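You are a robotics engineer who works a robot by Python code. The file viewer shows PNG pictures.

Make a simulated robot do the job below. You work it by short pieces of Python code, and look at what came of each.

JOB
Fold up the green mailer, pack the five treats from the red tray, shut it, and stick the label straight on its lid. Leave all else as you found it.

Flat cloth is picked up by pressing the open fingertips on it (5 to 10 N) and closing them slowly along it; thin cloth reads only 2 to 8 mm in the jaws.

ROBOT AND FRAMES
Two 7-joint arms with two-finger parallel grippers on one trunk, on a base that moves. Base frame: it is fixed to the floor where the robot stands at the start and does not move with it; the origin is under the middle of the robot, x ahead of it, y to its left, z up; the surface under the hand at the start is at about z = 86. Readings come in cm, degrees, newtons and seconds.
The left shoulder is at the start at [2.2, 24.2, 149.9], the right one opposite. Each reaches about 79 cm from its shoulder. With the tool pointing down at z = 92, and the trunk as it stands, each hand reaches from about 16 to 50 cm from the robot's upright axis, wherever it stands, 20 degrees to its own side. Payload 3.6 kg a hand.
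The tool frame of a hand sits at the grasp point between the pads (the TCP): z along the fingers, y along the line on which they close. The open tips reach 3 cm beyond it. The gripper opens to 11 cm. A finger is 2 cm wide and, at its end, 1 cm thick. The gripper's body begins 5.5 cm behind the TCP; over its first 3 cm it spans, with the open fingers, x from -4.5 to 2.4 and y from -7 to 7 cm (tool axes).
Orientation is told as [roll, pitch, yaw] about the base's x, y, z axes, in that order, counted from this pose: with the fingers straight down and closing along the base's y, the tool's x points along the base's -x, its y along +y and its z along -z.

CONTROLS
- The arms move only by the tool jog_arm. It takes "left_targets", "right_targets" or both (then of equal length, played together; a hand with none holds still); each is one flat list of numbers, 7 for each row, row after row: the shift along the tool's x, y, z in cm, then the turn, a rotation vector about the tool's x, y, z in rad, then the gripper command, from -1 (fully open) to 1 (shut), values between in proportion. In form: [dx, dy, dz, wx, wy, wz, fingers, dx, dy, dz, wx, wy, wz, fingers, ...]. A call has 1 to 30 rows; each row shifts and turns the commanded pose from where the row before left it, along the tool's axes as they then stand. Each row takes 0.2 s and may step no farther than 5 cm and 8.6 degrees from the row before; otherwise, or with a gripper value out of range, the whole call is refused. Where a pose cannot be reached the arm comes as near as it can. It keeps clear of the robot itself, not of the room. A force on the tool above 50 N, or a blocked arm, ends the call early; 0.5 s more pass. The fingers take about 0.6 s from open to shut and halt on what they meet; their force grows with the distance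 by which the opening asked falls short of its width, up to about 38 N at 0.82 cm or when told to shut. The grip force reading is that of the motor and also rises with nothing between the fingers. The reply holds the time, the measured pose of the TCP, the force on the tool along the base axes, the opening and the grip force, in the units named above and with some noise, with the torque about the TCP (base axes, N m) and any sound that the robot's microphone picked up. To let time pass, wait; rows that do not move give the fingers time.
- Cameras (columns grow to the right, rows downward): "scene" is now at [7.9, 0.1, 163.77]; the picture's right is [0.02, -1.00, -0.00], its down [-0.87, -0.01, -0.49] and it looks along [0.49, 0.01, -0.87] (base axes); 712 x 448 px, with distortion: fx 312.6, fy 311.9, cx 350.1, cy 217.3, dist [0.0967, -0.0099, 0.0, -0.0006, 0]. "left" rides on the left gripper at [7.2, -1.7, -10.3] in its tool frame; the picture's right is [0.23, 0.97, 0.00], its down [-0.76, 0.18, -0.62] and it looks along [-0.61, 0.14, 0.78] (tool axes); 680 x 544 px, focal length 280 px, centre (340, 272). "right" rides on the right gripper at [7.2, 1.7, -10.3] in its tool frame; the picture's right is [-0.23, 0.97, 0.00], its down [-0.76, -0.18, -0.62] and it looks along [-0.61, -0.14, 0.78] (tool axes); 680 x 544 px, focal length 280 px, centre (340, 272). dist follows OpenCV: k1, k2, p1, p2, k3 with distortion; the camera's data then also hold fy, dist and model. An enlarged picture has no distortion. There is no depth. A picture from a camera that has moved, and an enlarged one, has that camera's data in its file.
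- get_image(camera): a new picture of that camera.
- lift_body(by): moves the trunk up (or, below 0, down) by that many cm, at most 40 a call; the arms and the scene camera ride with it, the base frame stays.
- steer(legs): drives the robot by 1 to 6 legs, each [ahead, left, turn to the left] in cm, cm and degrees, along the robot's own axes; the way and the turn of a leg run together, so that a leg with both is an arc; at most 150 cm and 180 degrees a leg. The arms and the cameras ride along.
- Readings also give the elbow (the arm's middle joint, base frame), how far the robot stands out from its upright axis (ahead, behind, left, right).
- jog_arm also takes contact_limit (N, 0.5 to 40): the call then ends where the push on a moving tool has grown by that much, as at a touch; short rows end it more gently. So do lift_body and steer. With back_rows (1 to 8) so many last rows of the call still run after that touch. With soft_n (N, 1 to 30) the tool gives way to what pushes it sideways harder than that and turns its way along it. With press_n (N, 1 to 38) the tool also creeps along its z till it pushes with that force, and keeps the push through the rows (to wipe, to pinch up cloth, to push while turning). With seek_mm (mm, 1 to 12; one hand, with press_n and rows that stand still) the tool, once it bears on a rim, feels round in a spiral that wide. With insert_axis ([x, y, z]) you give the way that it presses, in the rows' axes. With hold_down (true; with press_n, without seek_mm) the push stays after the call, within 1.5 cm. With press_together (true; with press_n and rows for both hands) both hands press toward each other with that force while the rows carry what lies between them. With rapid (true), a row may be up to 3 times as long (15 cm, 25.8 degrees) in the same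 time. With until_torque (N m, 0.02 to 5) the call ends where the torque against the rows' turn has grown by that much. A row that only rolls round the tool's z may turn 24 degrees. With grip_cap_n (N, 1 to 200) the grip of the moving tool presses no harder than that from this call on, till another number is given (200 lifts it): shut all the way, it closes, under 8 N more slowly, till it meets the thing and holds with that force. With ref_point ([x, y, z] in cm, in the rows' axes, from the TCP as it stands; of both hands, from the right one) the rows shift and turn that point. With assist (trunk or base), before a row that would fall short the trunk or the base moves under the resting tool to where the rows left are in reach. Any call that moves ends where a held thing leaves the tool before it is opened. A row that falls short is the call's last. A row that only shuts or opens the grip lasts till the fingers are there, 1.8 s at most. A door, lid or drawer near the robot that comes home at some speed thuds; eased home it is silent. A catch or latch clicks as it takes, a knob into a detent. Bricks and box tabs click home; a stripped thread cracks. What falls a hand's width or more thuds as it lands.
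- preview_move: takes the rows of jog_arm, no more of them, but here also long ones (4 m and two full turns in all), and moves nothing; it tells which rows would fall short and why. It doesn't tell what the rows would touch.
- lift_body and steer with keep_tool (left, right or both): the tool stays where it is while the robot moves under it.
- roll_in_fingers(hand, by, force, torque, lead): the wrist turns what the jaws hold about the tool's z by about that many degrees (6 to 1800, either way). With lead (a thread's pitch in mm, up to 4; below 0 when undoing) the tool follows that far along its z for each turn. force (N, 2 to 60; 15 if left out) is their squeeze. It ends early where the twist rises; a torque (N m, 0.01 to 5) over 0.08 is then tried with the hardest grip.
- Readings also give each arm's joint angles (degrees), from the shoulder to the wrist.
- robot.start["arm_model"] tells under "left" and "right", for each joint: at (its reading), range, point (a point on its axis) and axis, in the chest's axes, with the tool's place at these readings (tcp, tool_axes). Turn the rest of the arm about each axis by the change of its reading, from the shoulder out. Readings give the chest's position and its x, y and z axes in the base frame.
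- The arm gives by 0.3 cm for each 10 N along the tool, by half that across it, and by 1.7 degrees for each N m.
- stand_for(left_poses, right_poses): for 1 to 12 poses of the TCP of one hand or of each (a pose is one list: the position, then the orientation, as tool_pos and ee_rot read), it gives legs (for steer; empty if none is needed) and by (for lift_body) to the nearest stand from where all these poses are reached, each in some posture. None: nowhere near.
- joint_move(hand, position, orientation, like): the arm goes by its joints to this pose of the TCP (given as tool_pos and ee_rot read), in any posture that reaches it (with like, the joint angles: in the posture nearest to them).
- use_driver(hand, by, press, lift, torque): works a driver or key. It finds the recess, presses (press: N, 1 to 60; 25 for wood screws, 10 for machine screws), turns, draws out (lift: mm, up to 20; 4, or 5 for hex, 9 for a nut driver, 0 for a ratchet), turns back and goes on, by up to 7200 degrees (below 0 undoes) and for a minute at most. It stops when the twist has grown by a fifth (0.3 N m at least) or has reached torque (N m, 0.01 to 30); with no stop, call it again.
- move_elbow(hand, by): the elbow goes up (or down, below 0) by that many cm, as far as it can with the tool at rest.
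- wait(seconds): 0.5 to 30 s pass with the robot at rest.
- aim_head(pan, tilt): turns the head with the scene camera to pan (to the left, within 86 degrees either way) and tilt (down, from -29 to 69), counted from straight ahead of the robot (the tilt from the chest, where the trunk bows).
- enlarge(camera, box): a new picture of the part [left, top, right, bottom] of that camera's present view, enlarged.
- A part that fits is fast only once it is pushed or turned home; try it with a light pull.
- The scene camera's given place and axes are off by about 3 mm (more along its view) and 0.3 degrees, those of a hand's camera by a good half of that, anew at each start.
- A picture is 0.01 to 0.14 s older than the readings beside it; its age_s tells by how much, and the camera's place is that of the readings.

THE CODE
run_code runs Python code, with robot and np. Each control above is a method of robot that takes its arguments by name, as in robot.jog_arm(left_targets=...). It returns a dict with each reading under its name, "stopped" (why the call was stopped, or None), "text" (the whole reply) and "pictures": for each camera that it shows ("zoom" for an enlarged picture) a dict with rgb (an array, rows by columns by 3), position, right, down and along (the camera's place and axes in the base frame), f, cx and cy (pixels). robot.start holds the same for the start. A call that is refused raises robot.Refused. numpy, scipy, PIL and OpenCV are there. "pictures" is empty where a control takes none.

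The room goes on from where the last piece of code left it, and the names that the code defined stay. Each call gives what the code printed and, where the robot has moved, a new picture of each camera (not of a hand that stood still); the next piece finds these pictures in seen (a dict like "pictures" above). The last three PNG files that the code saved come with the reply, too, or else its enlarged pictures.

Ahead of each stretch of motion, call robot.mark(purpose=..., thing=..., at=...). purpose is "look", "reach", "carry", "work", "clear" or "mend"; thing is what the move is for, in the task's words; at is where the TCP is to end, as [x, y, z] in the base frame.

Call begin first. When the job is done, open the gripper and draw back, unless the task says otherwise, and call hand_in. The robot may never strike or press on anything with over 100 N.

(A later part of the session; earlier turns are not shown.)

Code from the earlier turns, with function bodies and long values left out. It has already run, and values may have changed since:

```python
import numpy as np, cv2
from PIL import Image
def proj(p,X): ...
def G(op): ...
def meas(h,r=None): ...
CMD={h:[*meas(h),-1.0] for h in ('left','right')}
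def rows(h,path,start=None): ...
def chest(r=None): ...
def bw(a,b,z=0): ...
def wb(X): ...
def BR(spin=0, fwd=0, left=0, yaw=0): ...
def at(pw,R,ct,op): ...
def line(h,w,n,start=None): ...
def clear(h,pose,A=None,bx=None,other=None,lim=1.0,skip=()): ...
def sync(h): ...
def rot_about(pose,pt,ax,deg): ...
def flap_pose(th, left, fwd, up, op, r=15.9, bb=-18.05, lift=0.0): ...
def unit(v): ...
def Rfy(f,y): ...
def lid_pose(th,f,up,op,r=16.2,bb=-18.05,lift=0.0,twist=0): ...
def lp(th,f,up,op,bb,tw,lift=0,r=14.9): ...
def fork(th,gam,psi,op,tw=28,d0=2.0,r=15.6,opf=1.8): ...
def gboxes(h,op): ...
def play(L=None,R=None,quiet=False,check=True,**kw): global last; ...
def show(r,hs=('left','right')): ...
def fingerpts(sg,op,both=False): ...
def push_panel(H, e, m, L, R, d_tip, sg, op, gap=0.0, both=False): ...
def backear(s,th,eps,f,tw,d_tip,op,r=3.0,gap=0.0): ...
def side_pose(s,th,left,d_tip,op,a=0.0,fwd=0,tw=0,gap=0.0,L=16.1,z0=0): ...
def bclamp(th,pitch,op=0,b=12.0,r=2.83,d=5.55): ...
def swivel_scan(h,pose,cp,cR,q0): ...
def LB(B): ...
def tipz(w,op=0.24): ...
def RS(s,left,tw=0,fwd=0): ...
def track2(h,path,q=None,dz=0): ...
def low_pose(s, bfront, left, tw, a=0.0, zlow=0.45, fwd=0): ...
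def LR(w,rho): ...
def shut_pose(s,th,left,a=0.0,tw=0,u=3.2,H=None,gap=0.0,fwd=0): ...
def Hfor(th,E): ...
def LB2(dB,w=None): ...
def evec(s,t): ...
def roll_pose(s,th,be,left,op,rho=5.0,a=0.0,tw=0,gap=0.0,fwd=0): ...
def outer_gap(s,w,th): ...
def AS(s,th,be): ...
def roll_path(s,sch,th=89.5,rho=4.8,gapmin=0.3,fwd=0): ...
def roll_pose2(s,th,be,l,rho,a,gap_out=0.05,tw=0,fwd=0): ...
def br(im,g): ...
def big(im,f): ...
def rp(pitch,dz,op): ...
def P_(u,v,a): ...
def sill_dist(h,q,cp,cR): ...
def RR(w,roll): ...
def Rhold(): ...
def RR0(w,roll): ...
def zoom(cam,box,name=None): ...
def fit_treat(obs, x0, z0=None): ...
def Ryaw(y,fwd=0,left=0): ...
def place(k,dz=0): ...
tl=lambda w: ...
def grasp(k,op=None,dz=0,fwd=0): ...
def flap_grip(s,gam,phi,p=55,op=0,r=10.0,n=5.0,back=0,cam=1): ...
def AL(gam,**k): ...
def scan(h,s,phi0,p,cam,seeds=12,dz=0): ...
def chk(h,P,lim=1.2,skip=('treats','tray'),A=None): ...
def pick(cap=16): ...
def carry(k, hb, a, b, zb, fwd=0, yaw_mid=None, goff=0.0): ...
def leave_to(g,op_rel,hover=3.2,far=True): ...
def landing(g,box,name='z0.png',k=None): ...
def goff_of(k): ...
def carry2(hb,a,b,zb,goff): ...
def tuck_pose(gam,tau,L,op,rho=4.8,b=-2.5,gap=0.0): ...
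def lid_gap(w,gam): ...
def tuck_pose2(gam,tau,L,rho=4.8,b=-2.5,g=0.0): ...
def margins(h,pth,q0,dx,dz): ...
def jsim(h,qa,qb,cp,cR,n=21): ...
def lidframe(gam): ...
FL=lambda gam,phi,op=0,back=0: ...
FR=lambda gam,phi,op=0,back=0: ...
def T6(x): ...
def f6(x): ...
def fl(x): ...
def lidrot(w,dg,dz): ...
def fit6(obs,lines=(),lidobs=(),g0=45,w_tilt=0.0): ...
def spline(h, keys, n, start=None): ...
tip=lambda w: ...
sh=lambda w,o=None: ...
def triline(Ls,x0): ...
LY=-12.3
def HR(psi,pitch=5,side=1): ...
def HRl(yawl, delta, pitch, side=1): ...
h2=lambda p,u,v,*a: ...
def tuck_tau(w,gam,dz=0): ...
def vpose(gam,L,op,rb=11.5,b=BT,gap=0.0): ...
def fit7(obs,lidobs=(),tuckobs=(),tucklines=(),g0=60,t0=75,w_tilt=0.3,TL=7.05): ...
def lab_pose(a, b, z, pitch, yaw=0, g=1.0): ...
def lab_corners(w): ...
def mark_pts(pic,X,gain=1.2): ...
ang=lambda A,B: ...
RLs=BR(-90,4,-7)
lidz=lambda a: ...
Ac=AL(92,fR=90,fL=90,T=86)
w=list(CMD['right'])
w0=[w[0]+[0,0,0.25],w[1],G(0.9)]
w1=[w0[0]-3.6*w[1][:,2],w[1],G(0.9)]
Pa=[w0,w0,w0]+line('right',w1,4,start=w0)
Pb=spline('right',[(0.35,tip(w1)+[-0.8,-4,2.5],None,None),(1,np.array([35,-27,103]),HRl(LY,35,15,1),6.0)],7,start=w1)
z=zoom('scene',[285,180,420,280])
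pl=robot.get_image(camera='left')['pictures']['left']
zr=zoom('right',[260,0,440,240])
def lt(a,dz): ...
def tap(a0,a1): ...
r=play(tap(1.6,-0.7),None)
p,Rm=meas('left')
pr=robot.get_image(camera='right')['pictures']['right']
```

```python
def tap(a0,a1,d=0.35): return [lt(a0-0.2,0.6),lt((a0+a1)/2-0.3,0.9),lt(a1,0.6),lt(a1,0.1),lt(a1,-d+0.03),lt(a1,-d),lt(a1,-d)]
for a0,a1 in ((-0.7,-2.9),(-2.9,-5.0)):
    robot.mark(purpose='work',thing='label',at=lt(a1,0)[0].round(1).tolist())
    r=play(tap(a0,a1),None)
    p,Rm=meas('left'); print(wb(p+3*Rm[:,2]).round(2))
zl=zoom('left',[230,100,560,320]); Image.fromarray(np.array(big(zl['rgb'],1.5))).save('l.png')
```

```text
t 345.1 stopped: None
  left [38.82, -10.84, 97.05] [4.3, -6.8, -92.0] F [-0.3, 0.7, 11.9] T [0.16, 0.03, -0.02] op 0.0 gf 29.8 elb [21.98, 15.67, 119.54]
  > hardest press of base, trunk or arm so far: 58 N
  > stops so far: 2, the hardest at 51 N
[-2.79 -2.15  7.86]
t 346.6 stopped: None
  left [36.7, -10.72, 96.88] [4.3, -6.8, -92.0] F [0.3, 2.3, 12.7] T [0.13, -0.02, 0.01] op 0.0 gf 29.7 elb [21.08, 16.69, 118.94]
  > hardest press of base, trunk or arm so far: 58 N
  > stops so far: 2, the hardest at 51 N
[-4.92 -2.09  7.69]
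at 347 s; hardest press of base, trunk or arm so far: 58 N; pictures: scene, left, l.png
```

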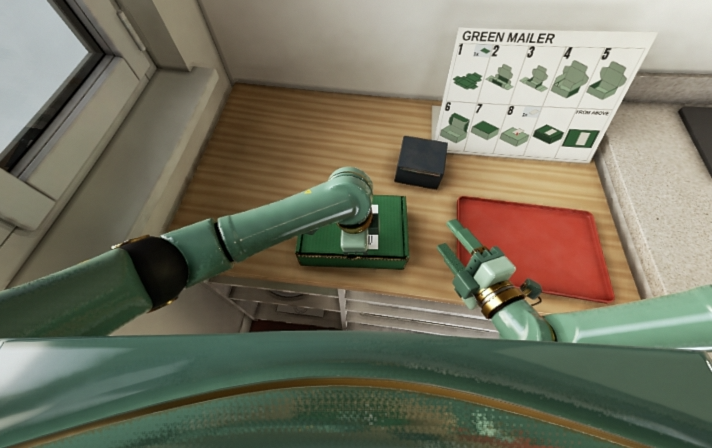

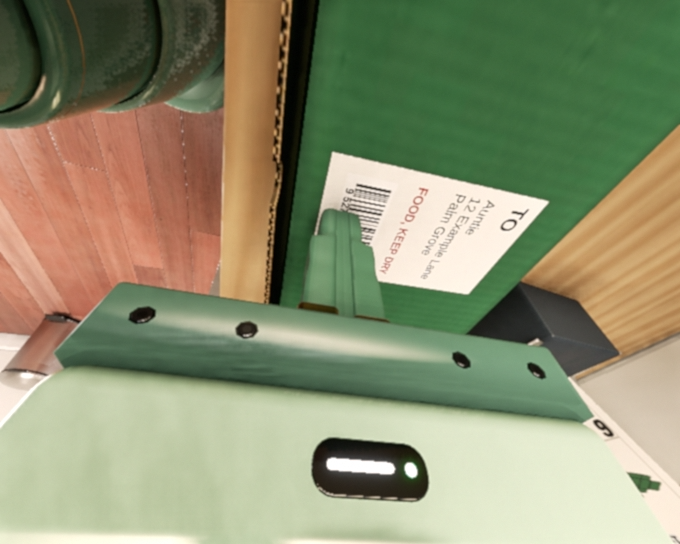

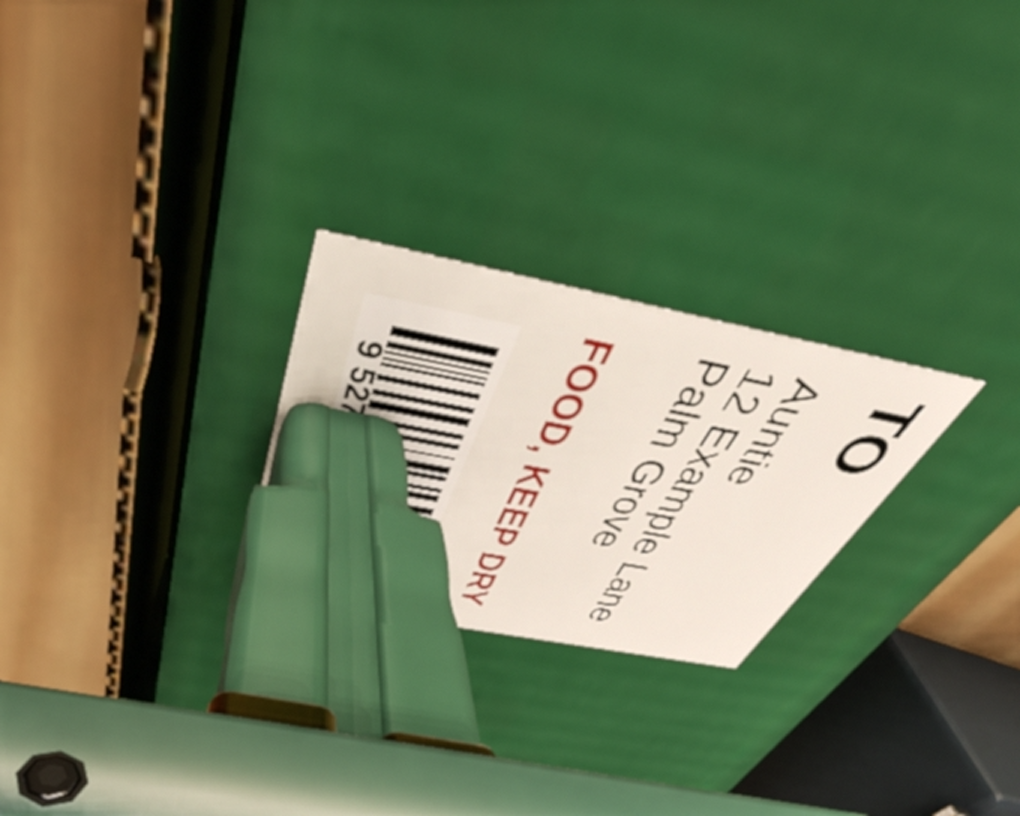

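```python
wE=at(bw(-2,17,19),BR(-90,8,-10),[0,0,3],6.0)
PE=spline('left',[(0.2,bw(-5,-1.6,10.3),None,0),(0.5,bw(-4.3,4,15),None,3),(1,tip(wE),wE[1],6.0)],9)
Q,E,EL=track2('left',PE); print(Q[-1].round(0),E.max().round(2),EL[-1].round(0),sill_dist('left',Q[-1],*chest()))
assert EL[:,1].max()<38
robot.mark(purpose='clear',thing='green mailer',at=wE[0].round(1).tolist())
r=play(PE,None)
z=zoom('scene',[285,180,420,280]); Image.fromarray(np.array(big(br(z['rgb'],1.1),2))).save('s.png')
zl=zoom('left',[0,0,600,420]); Image.fromarray(np.array(big(zl['rgb'],1.5))).save('l.png')
zr=zoom('right',[370,50,630,290]); Image.fromarray(np.array(big(br(zr['rgb'],1.3),1.5))).save('r.png')
```

```text
max step 3.4 max ang 0.6
[  38.   41.  -55.  109.   85. -102.   -7.] 0.0 [ 19.  34. 125.] (np.float64(17.70169974794284), np.float64(33.69999690959125))
t 348.9 stopped: None
  left [39.92, 8.23, 107.98] [7.8, -9.8, -93.0] F [-1.5, -0.2, 0.4] T [0.0, -0.01, 0.01] op 5.94 gf 0.0 elb [18.86, 34.06, 124.83]
  > hardest press of base, trunk or arm so far: 58 N
  > stops so far: 2, the hardest at 51 N
at 349 s; hardest press of base, trunk or arm so far: 58 N; pictures: scene, left, s.png, l.png, r.png
```

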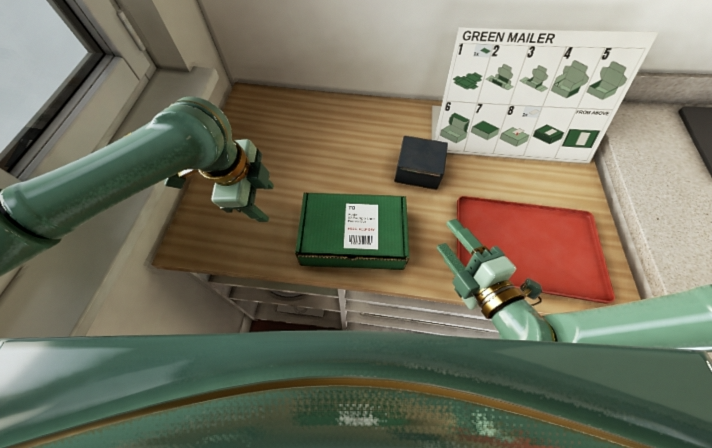

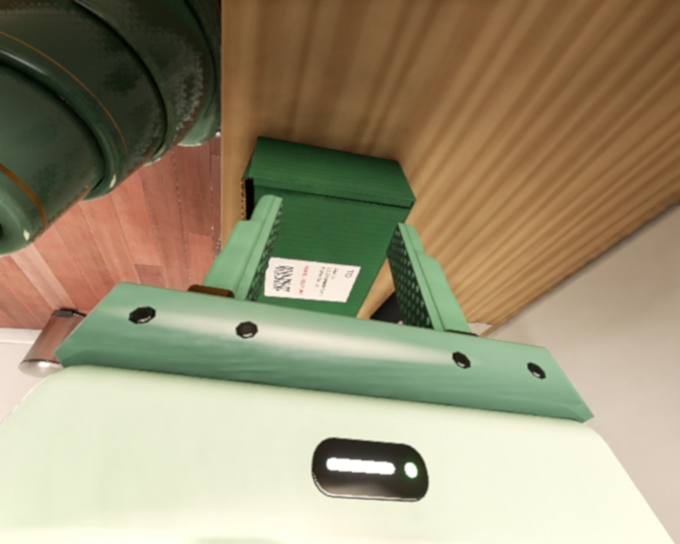

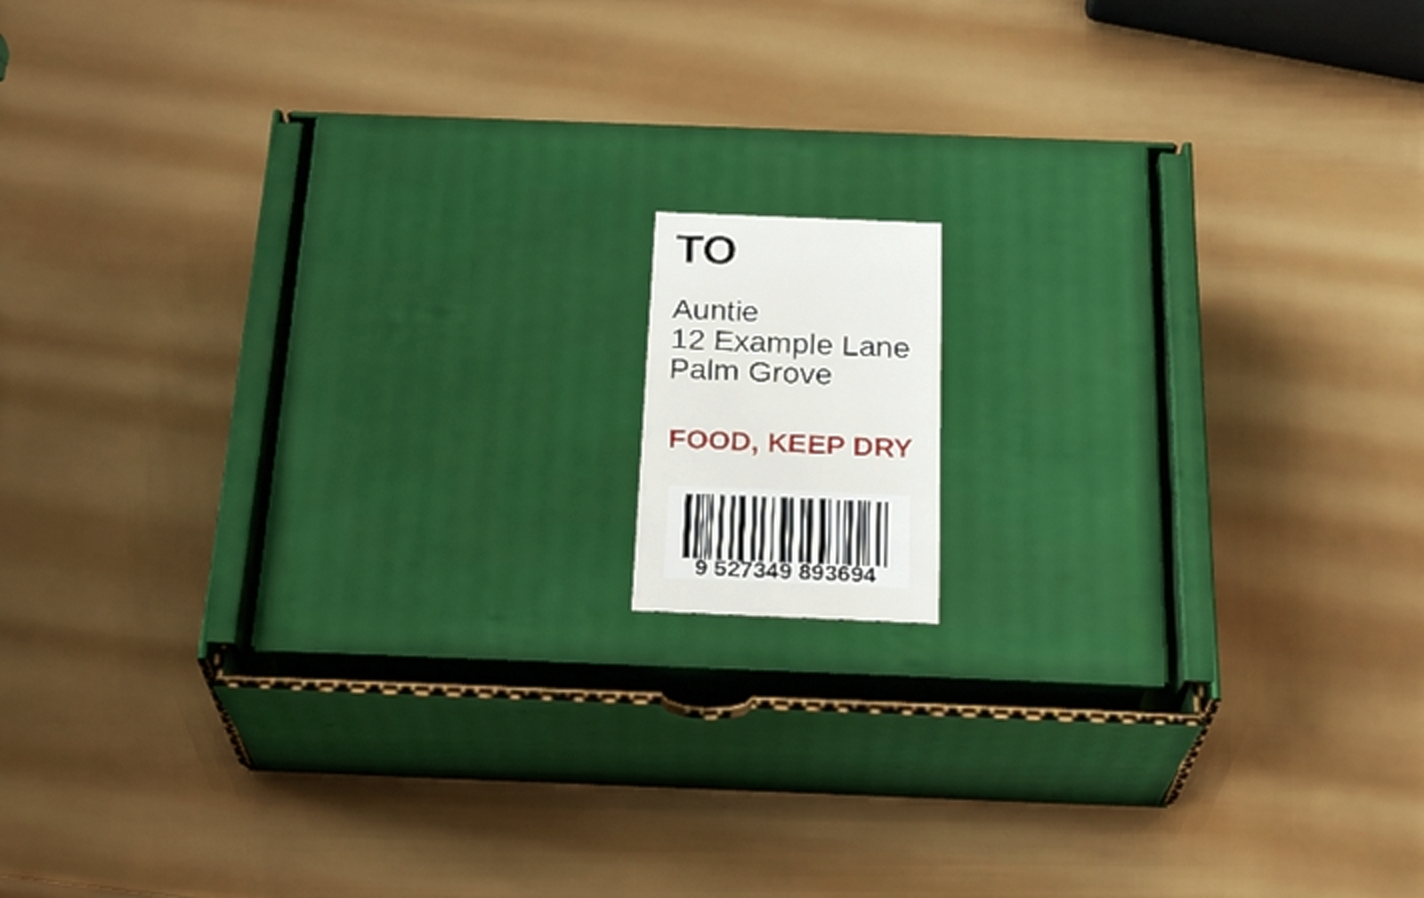

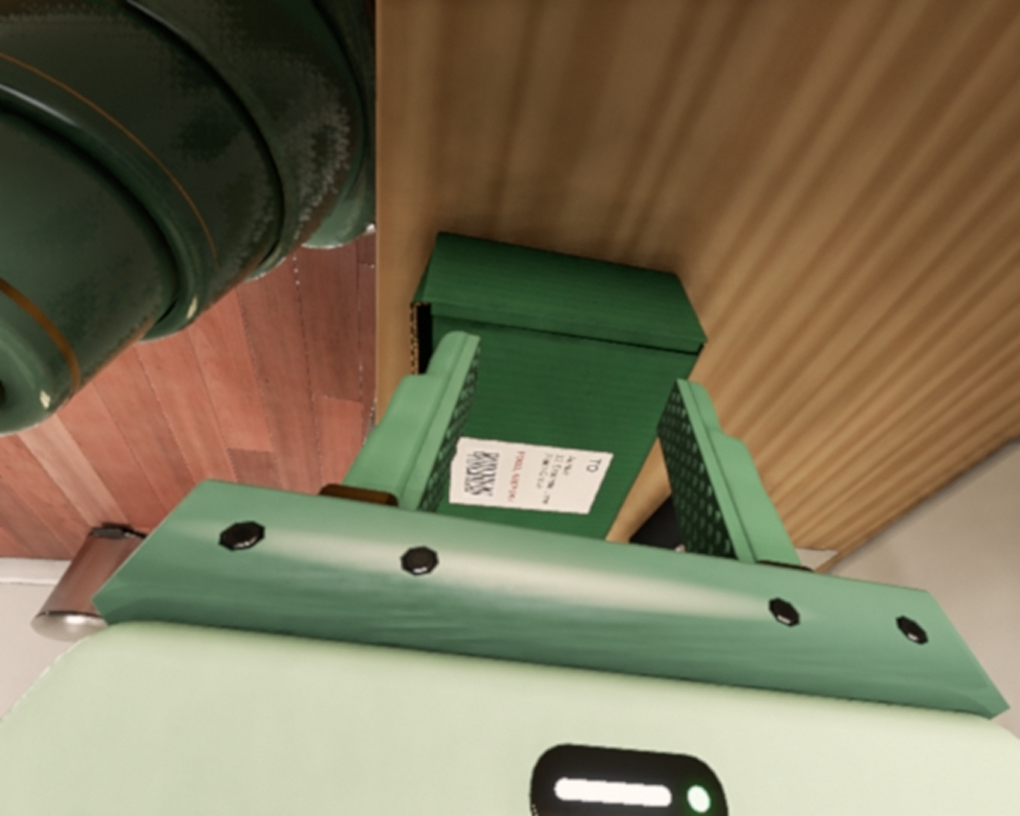

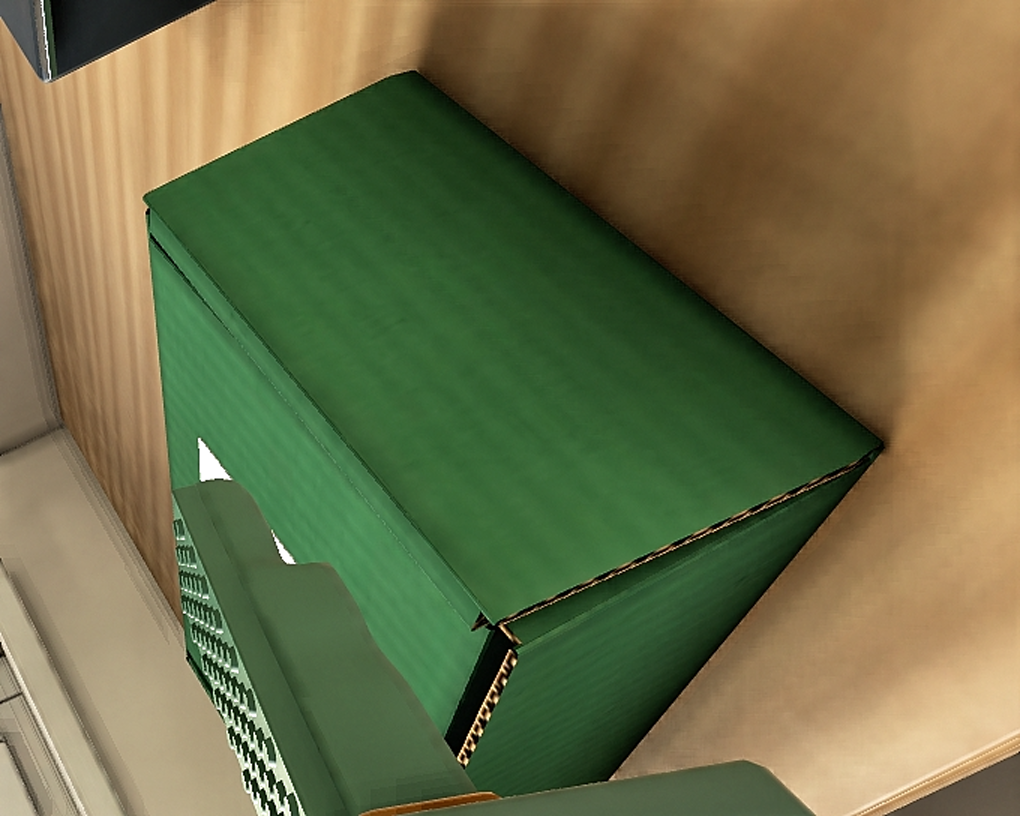

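```python
Hm=cv2.getPerspectiveTransform(np.float32([[316,117],[1149,146],[1164,686],[253,651]]),np.float32([[7.67,11.2],[7.67,-11.2],[-7.67,-11.2],[-7.67,11.2]]))
Lq=cv2.perspectiveTransform(np.float32([[[656,211],[942,223],[938,624],[632,609]]]),Hm)[0]; print(Lq.round(2),Lq.mean(0).round(2))
print('skew of long sides',[round(float(np.degrees(np.arctan2(Lq[i][1]-Lq[j][1],Lq[i][0]-Lq[j][0]))),2) for i,j in ((0,3),(1,2))])
r=robot.wait(seconds=4); print(r['left_force'],r['right_force'],r['left_opening'],r['right_opening'])
z2=zoom('scene',[285,180,420,280]); print('change',np.abs(cv2.GaussianBlur(z2['rgb'],(5,5),0).astype(int)-cv2.GaussianBlur(z['rgb'],(5,5),0)).mean())
p0=robot.start['pictures']['scene']; p1=robot.get_image(camera='scene')['pictures']['scene']
def ortho(p,zz=86.5):
    xs=np.arange(85,20,-0.2); ys=np.arange(35,-85,-0.2); X,Y=np.meshgrid(xs,ys,indexing='ij')
    uv=proj(p,np.c_[X.ravel(),Y.ravel(),np.full(X.size,zz)]).reshape(*X.shape,2).astype(np.float32)
    return cv2.remap(p['rgb'],uv[...,0],uv[...,1],cv2.INTER_LINEAR)
Image.fromarray(np.array(big(np.vstack([ortho(p0),ortho(p1)]),1.5))).save('cmp.png')
Image.fromarray(z2['rgb']).save('s.png')
```

```text
[[ 5.14  1.9 ]
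 [ 5.08 -5.68]
 [-6.27 -5.66]
 [-6.18  1.93]] [-0.56 -1.88]
skew of long sides [-0.14, -0.09]
[-0.5, 0.4, 0.2] [-0.8, 0.8, -0.2] 5.94 6.03
change 1.1247195181969087
at 353 s; hardest press of base, trunk or arm so far: 58 N; pictures: scene, cmp.png, s.png
```

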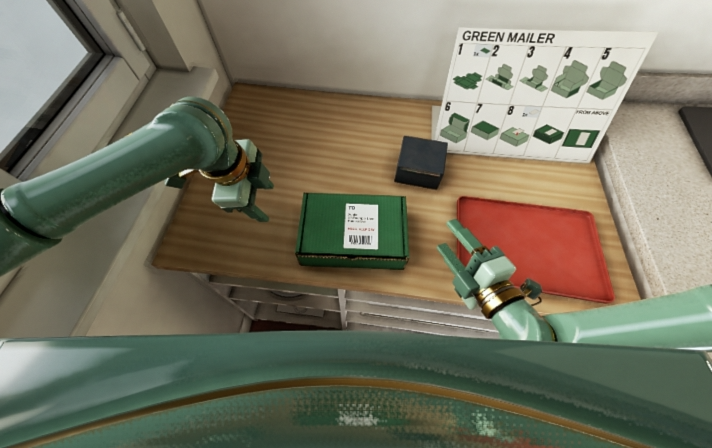

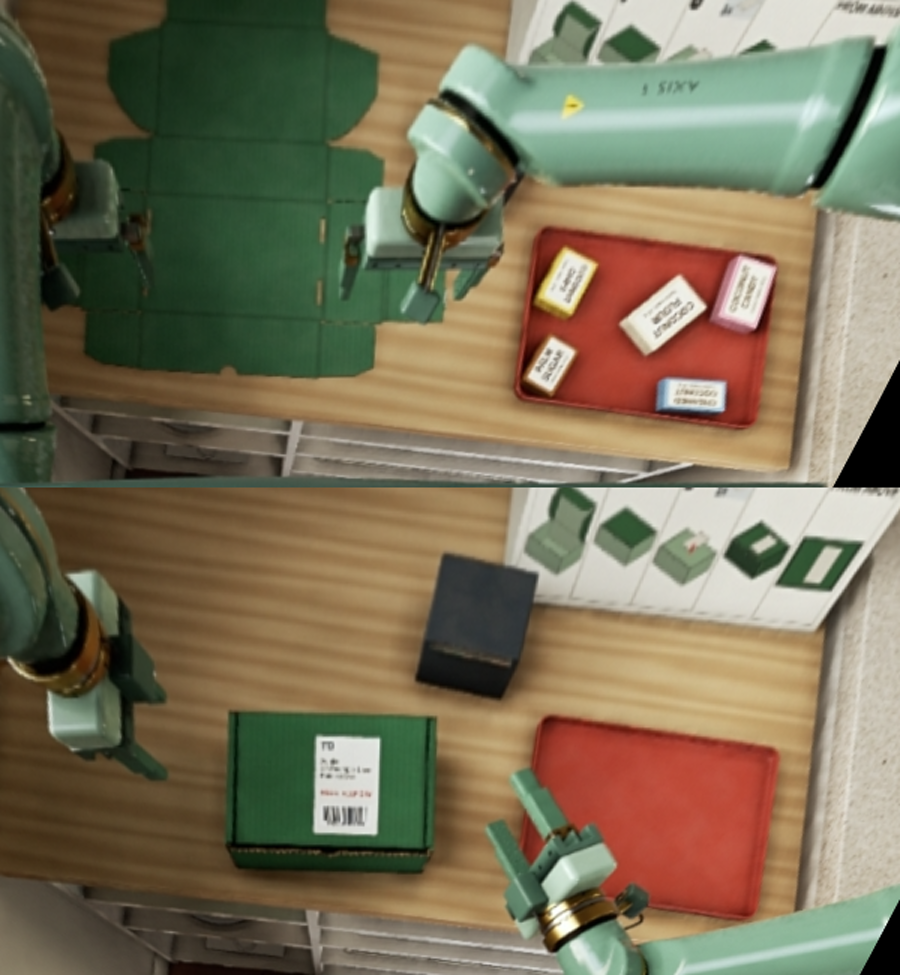

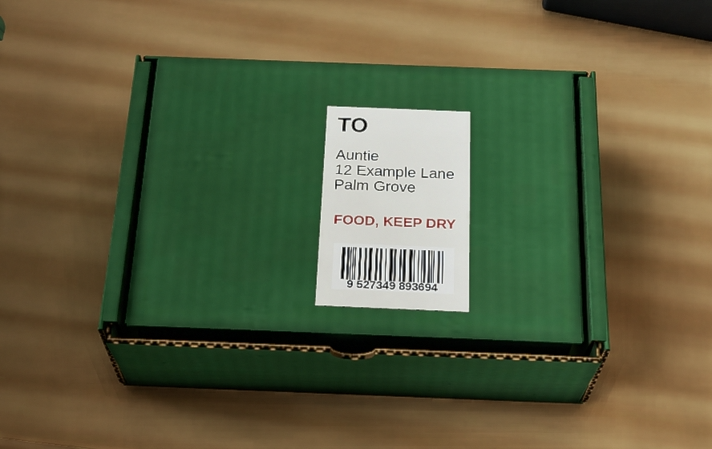

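Request:
hand_in()

```text
Handed in.
```

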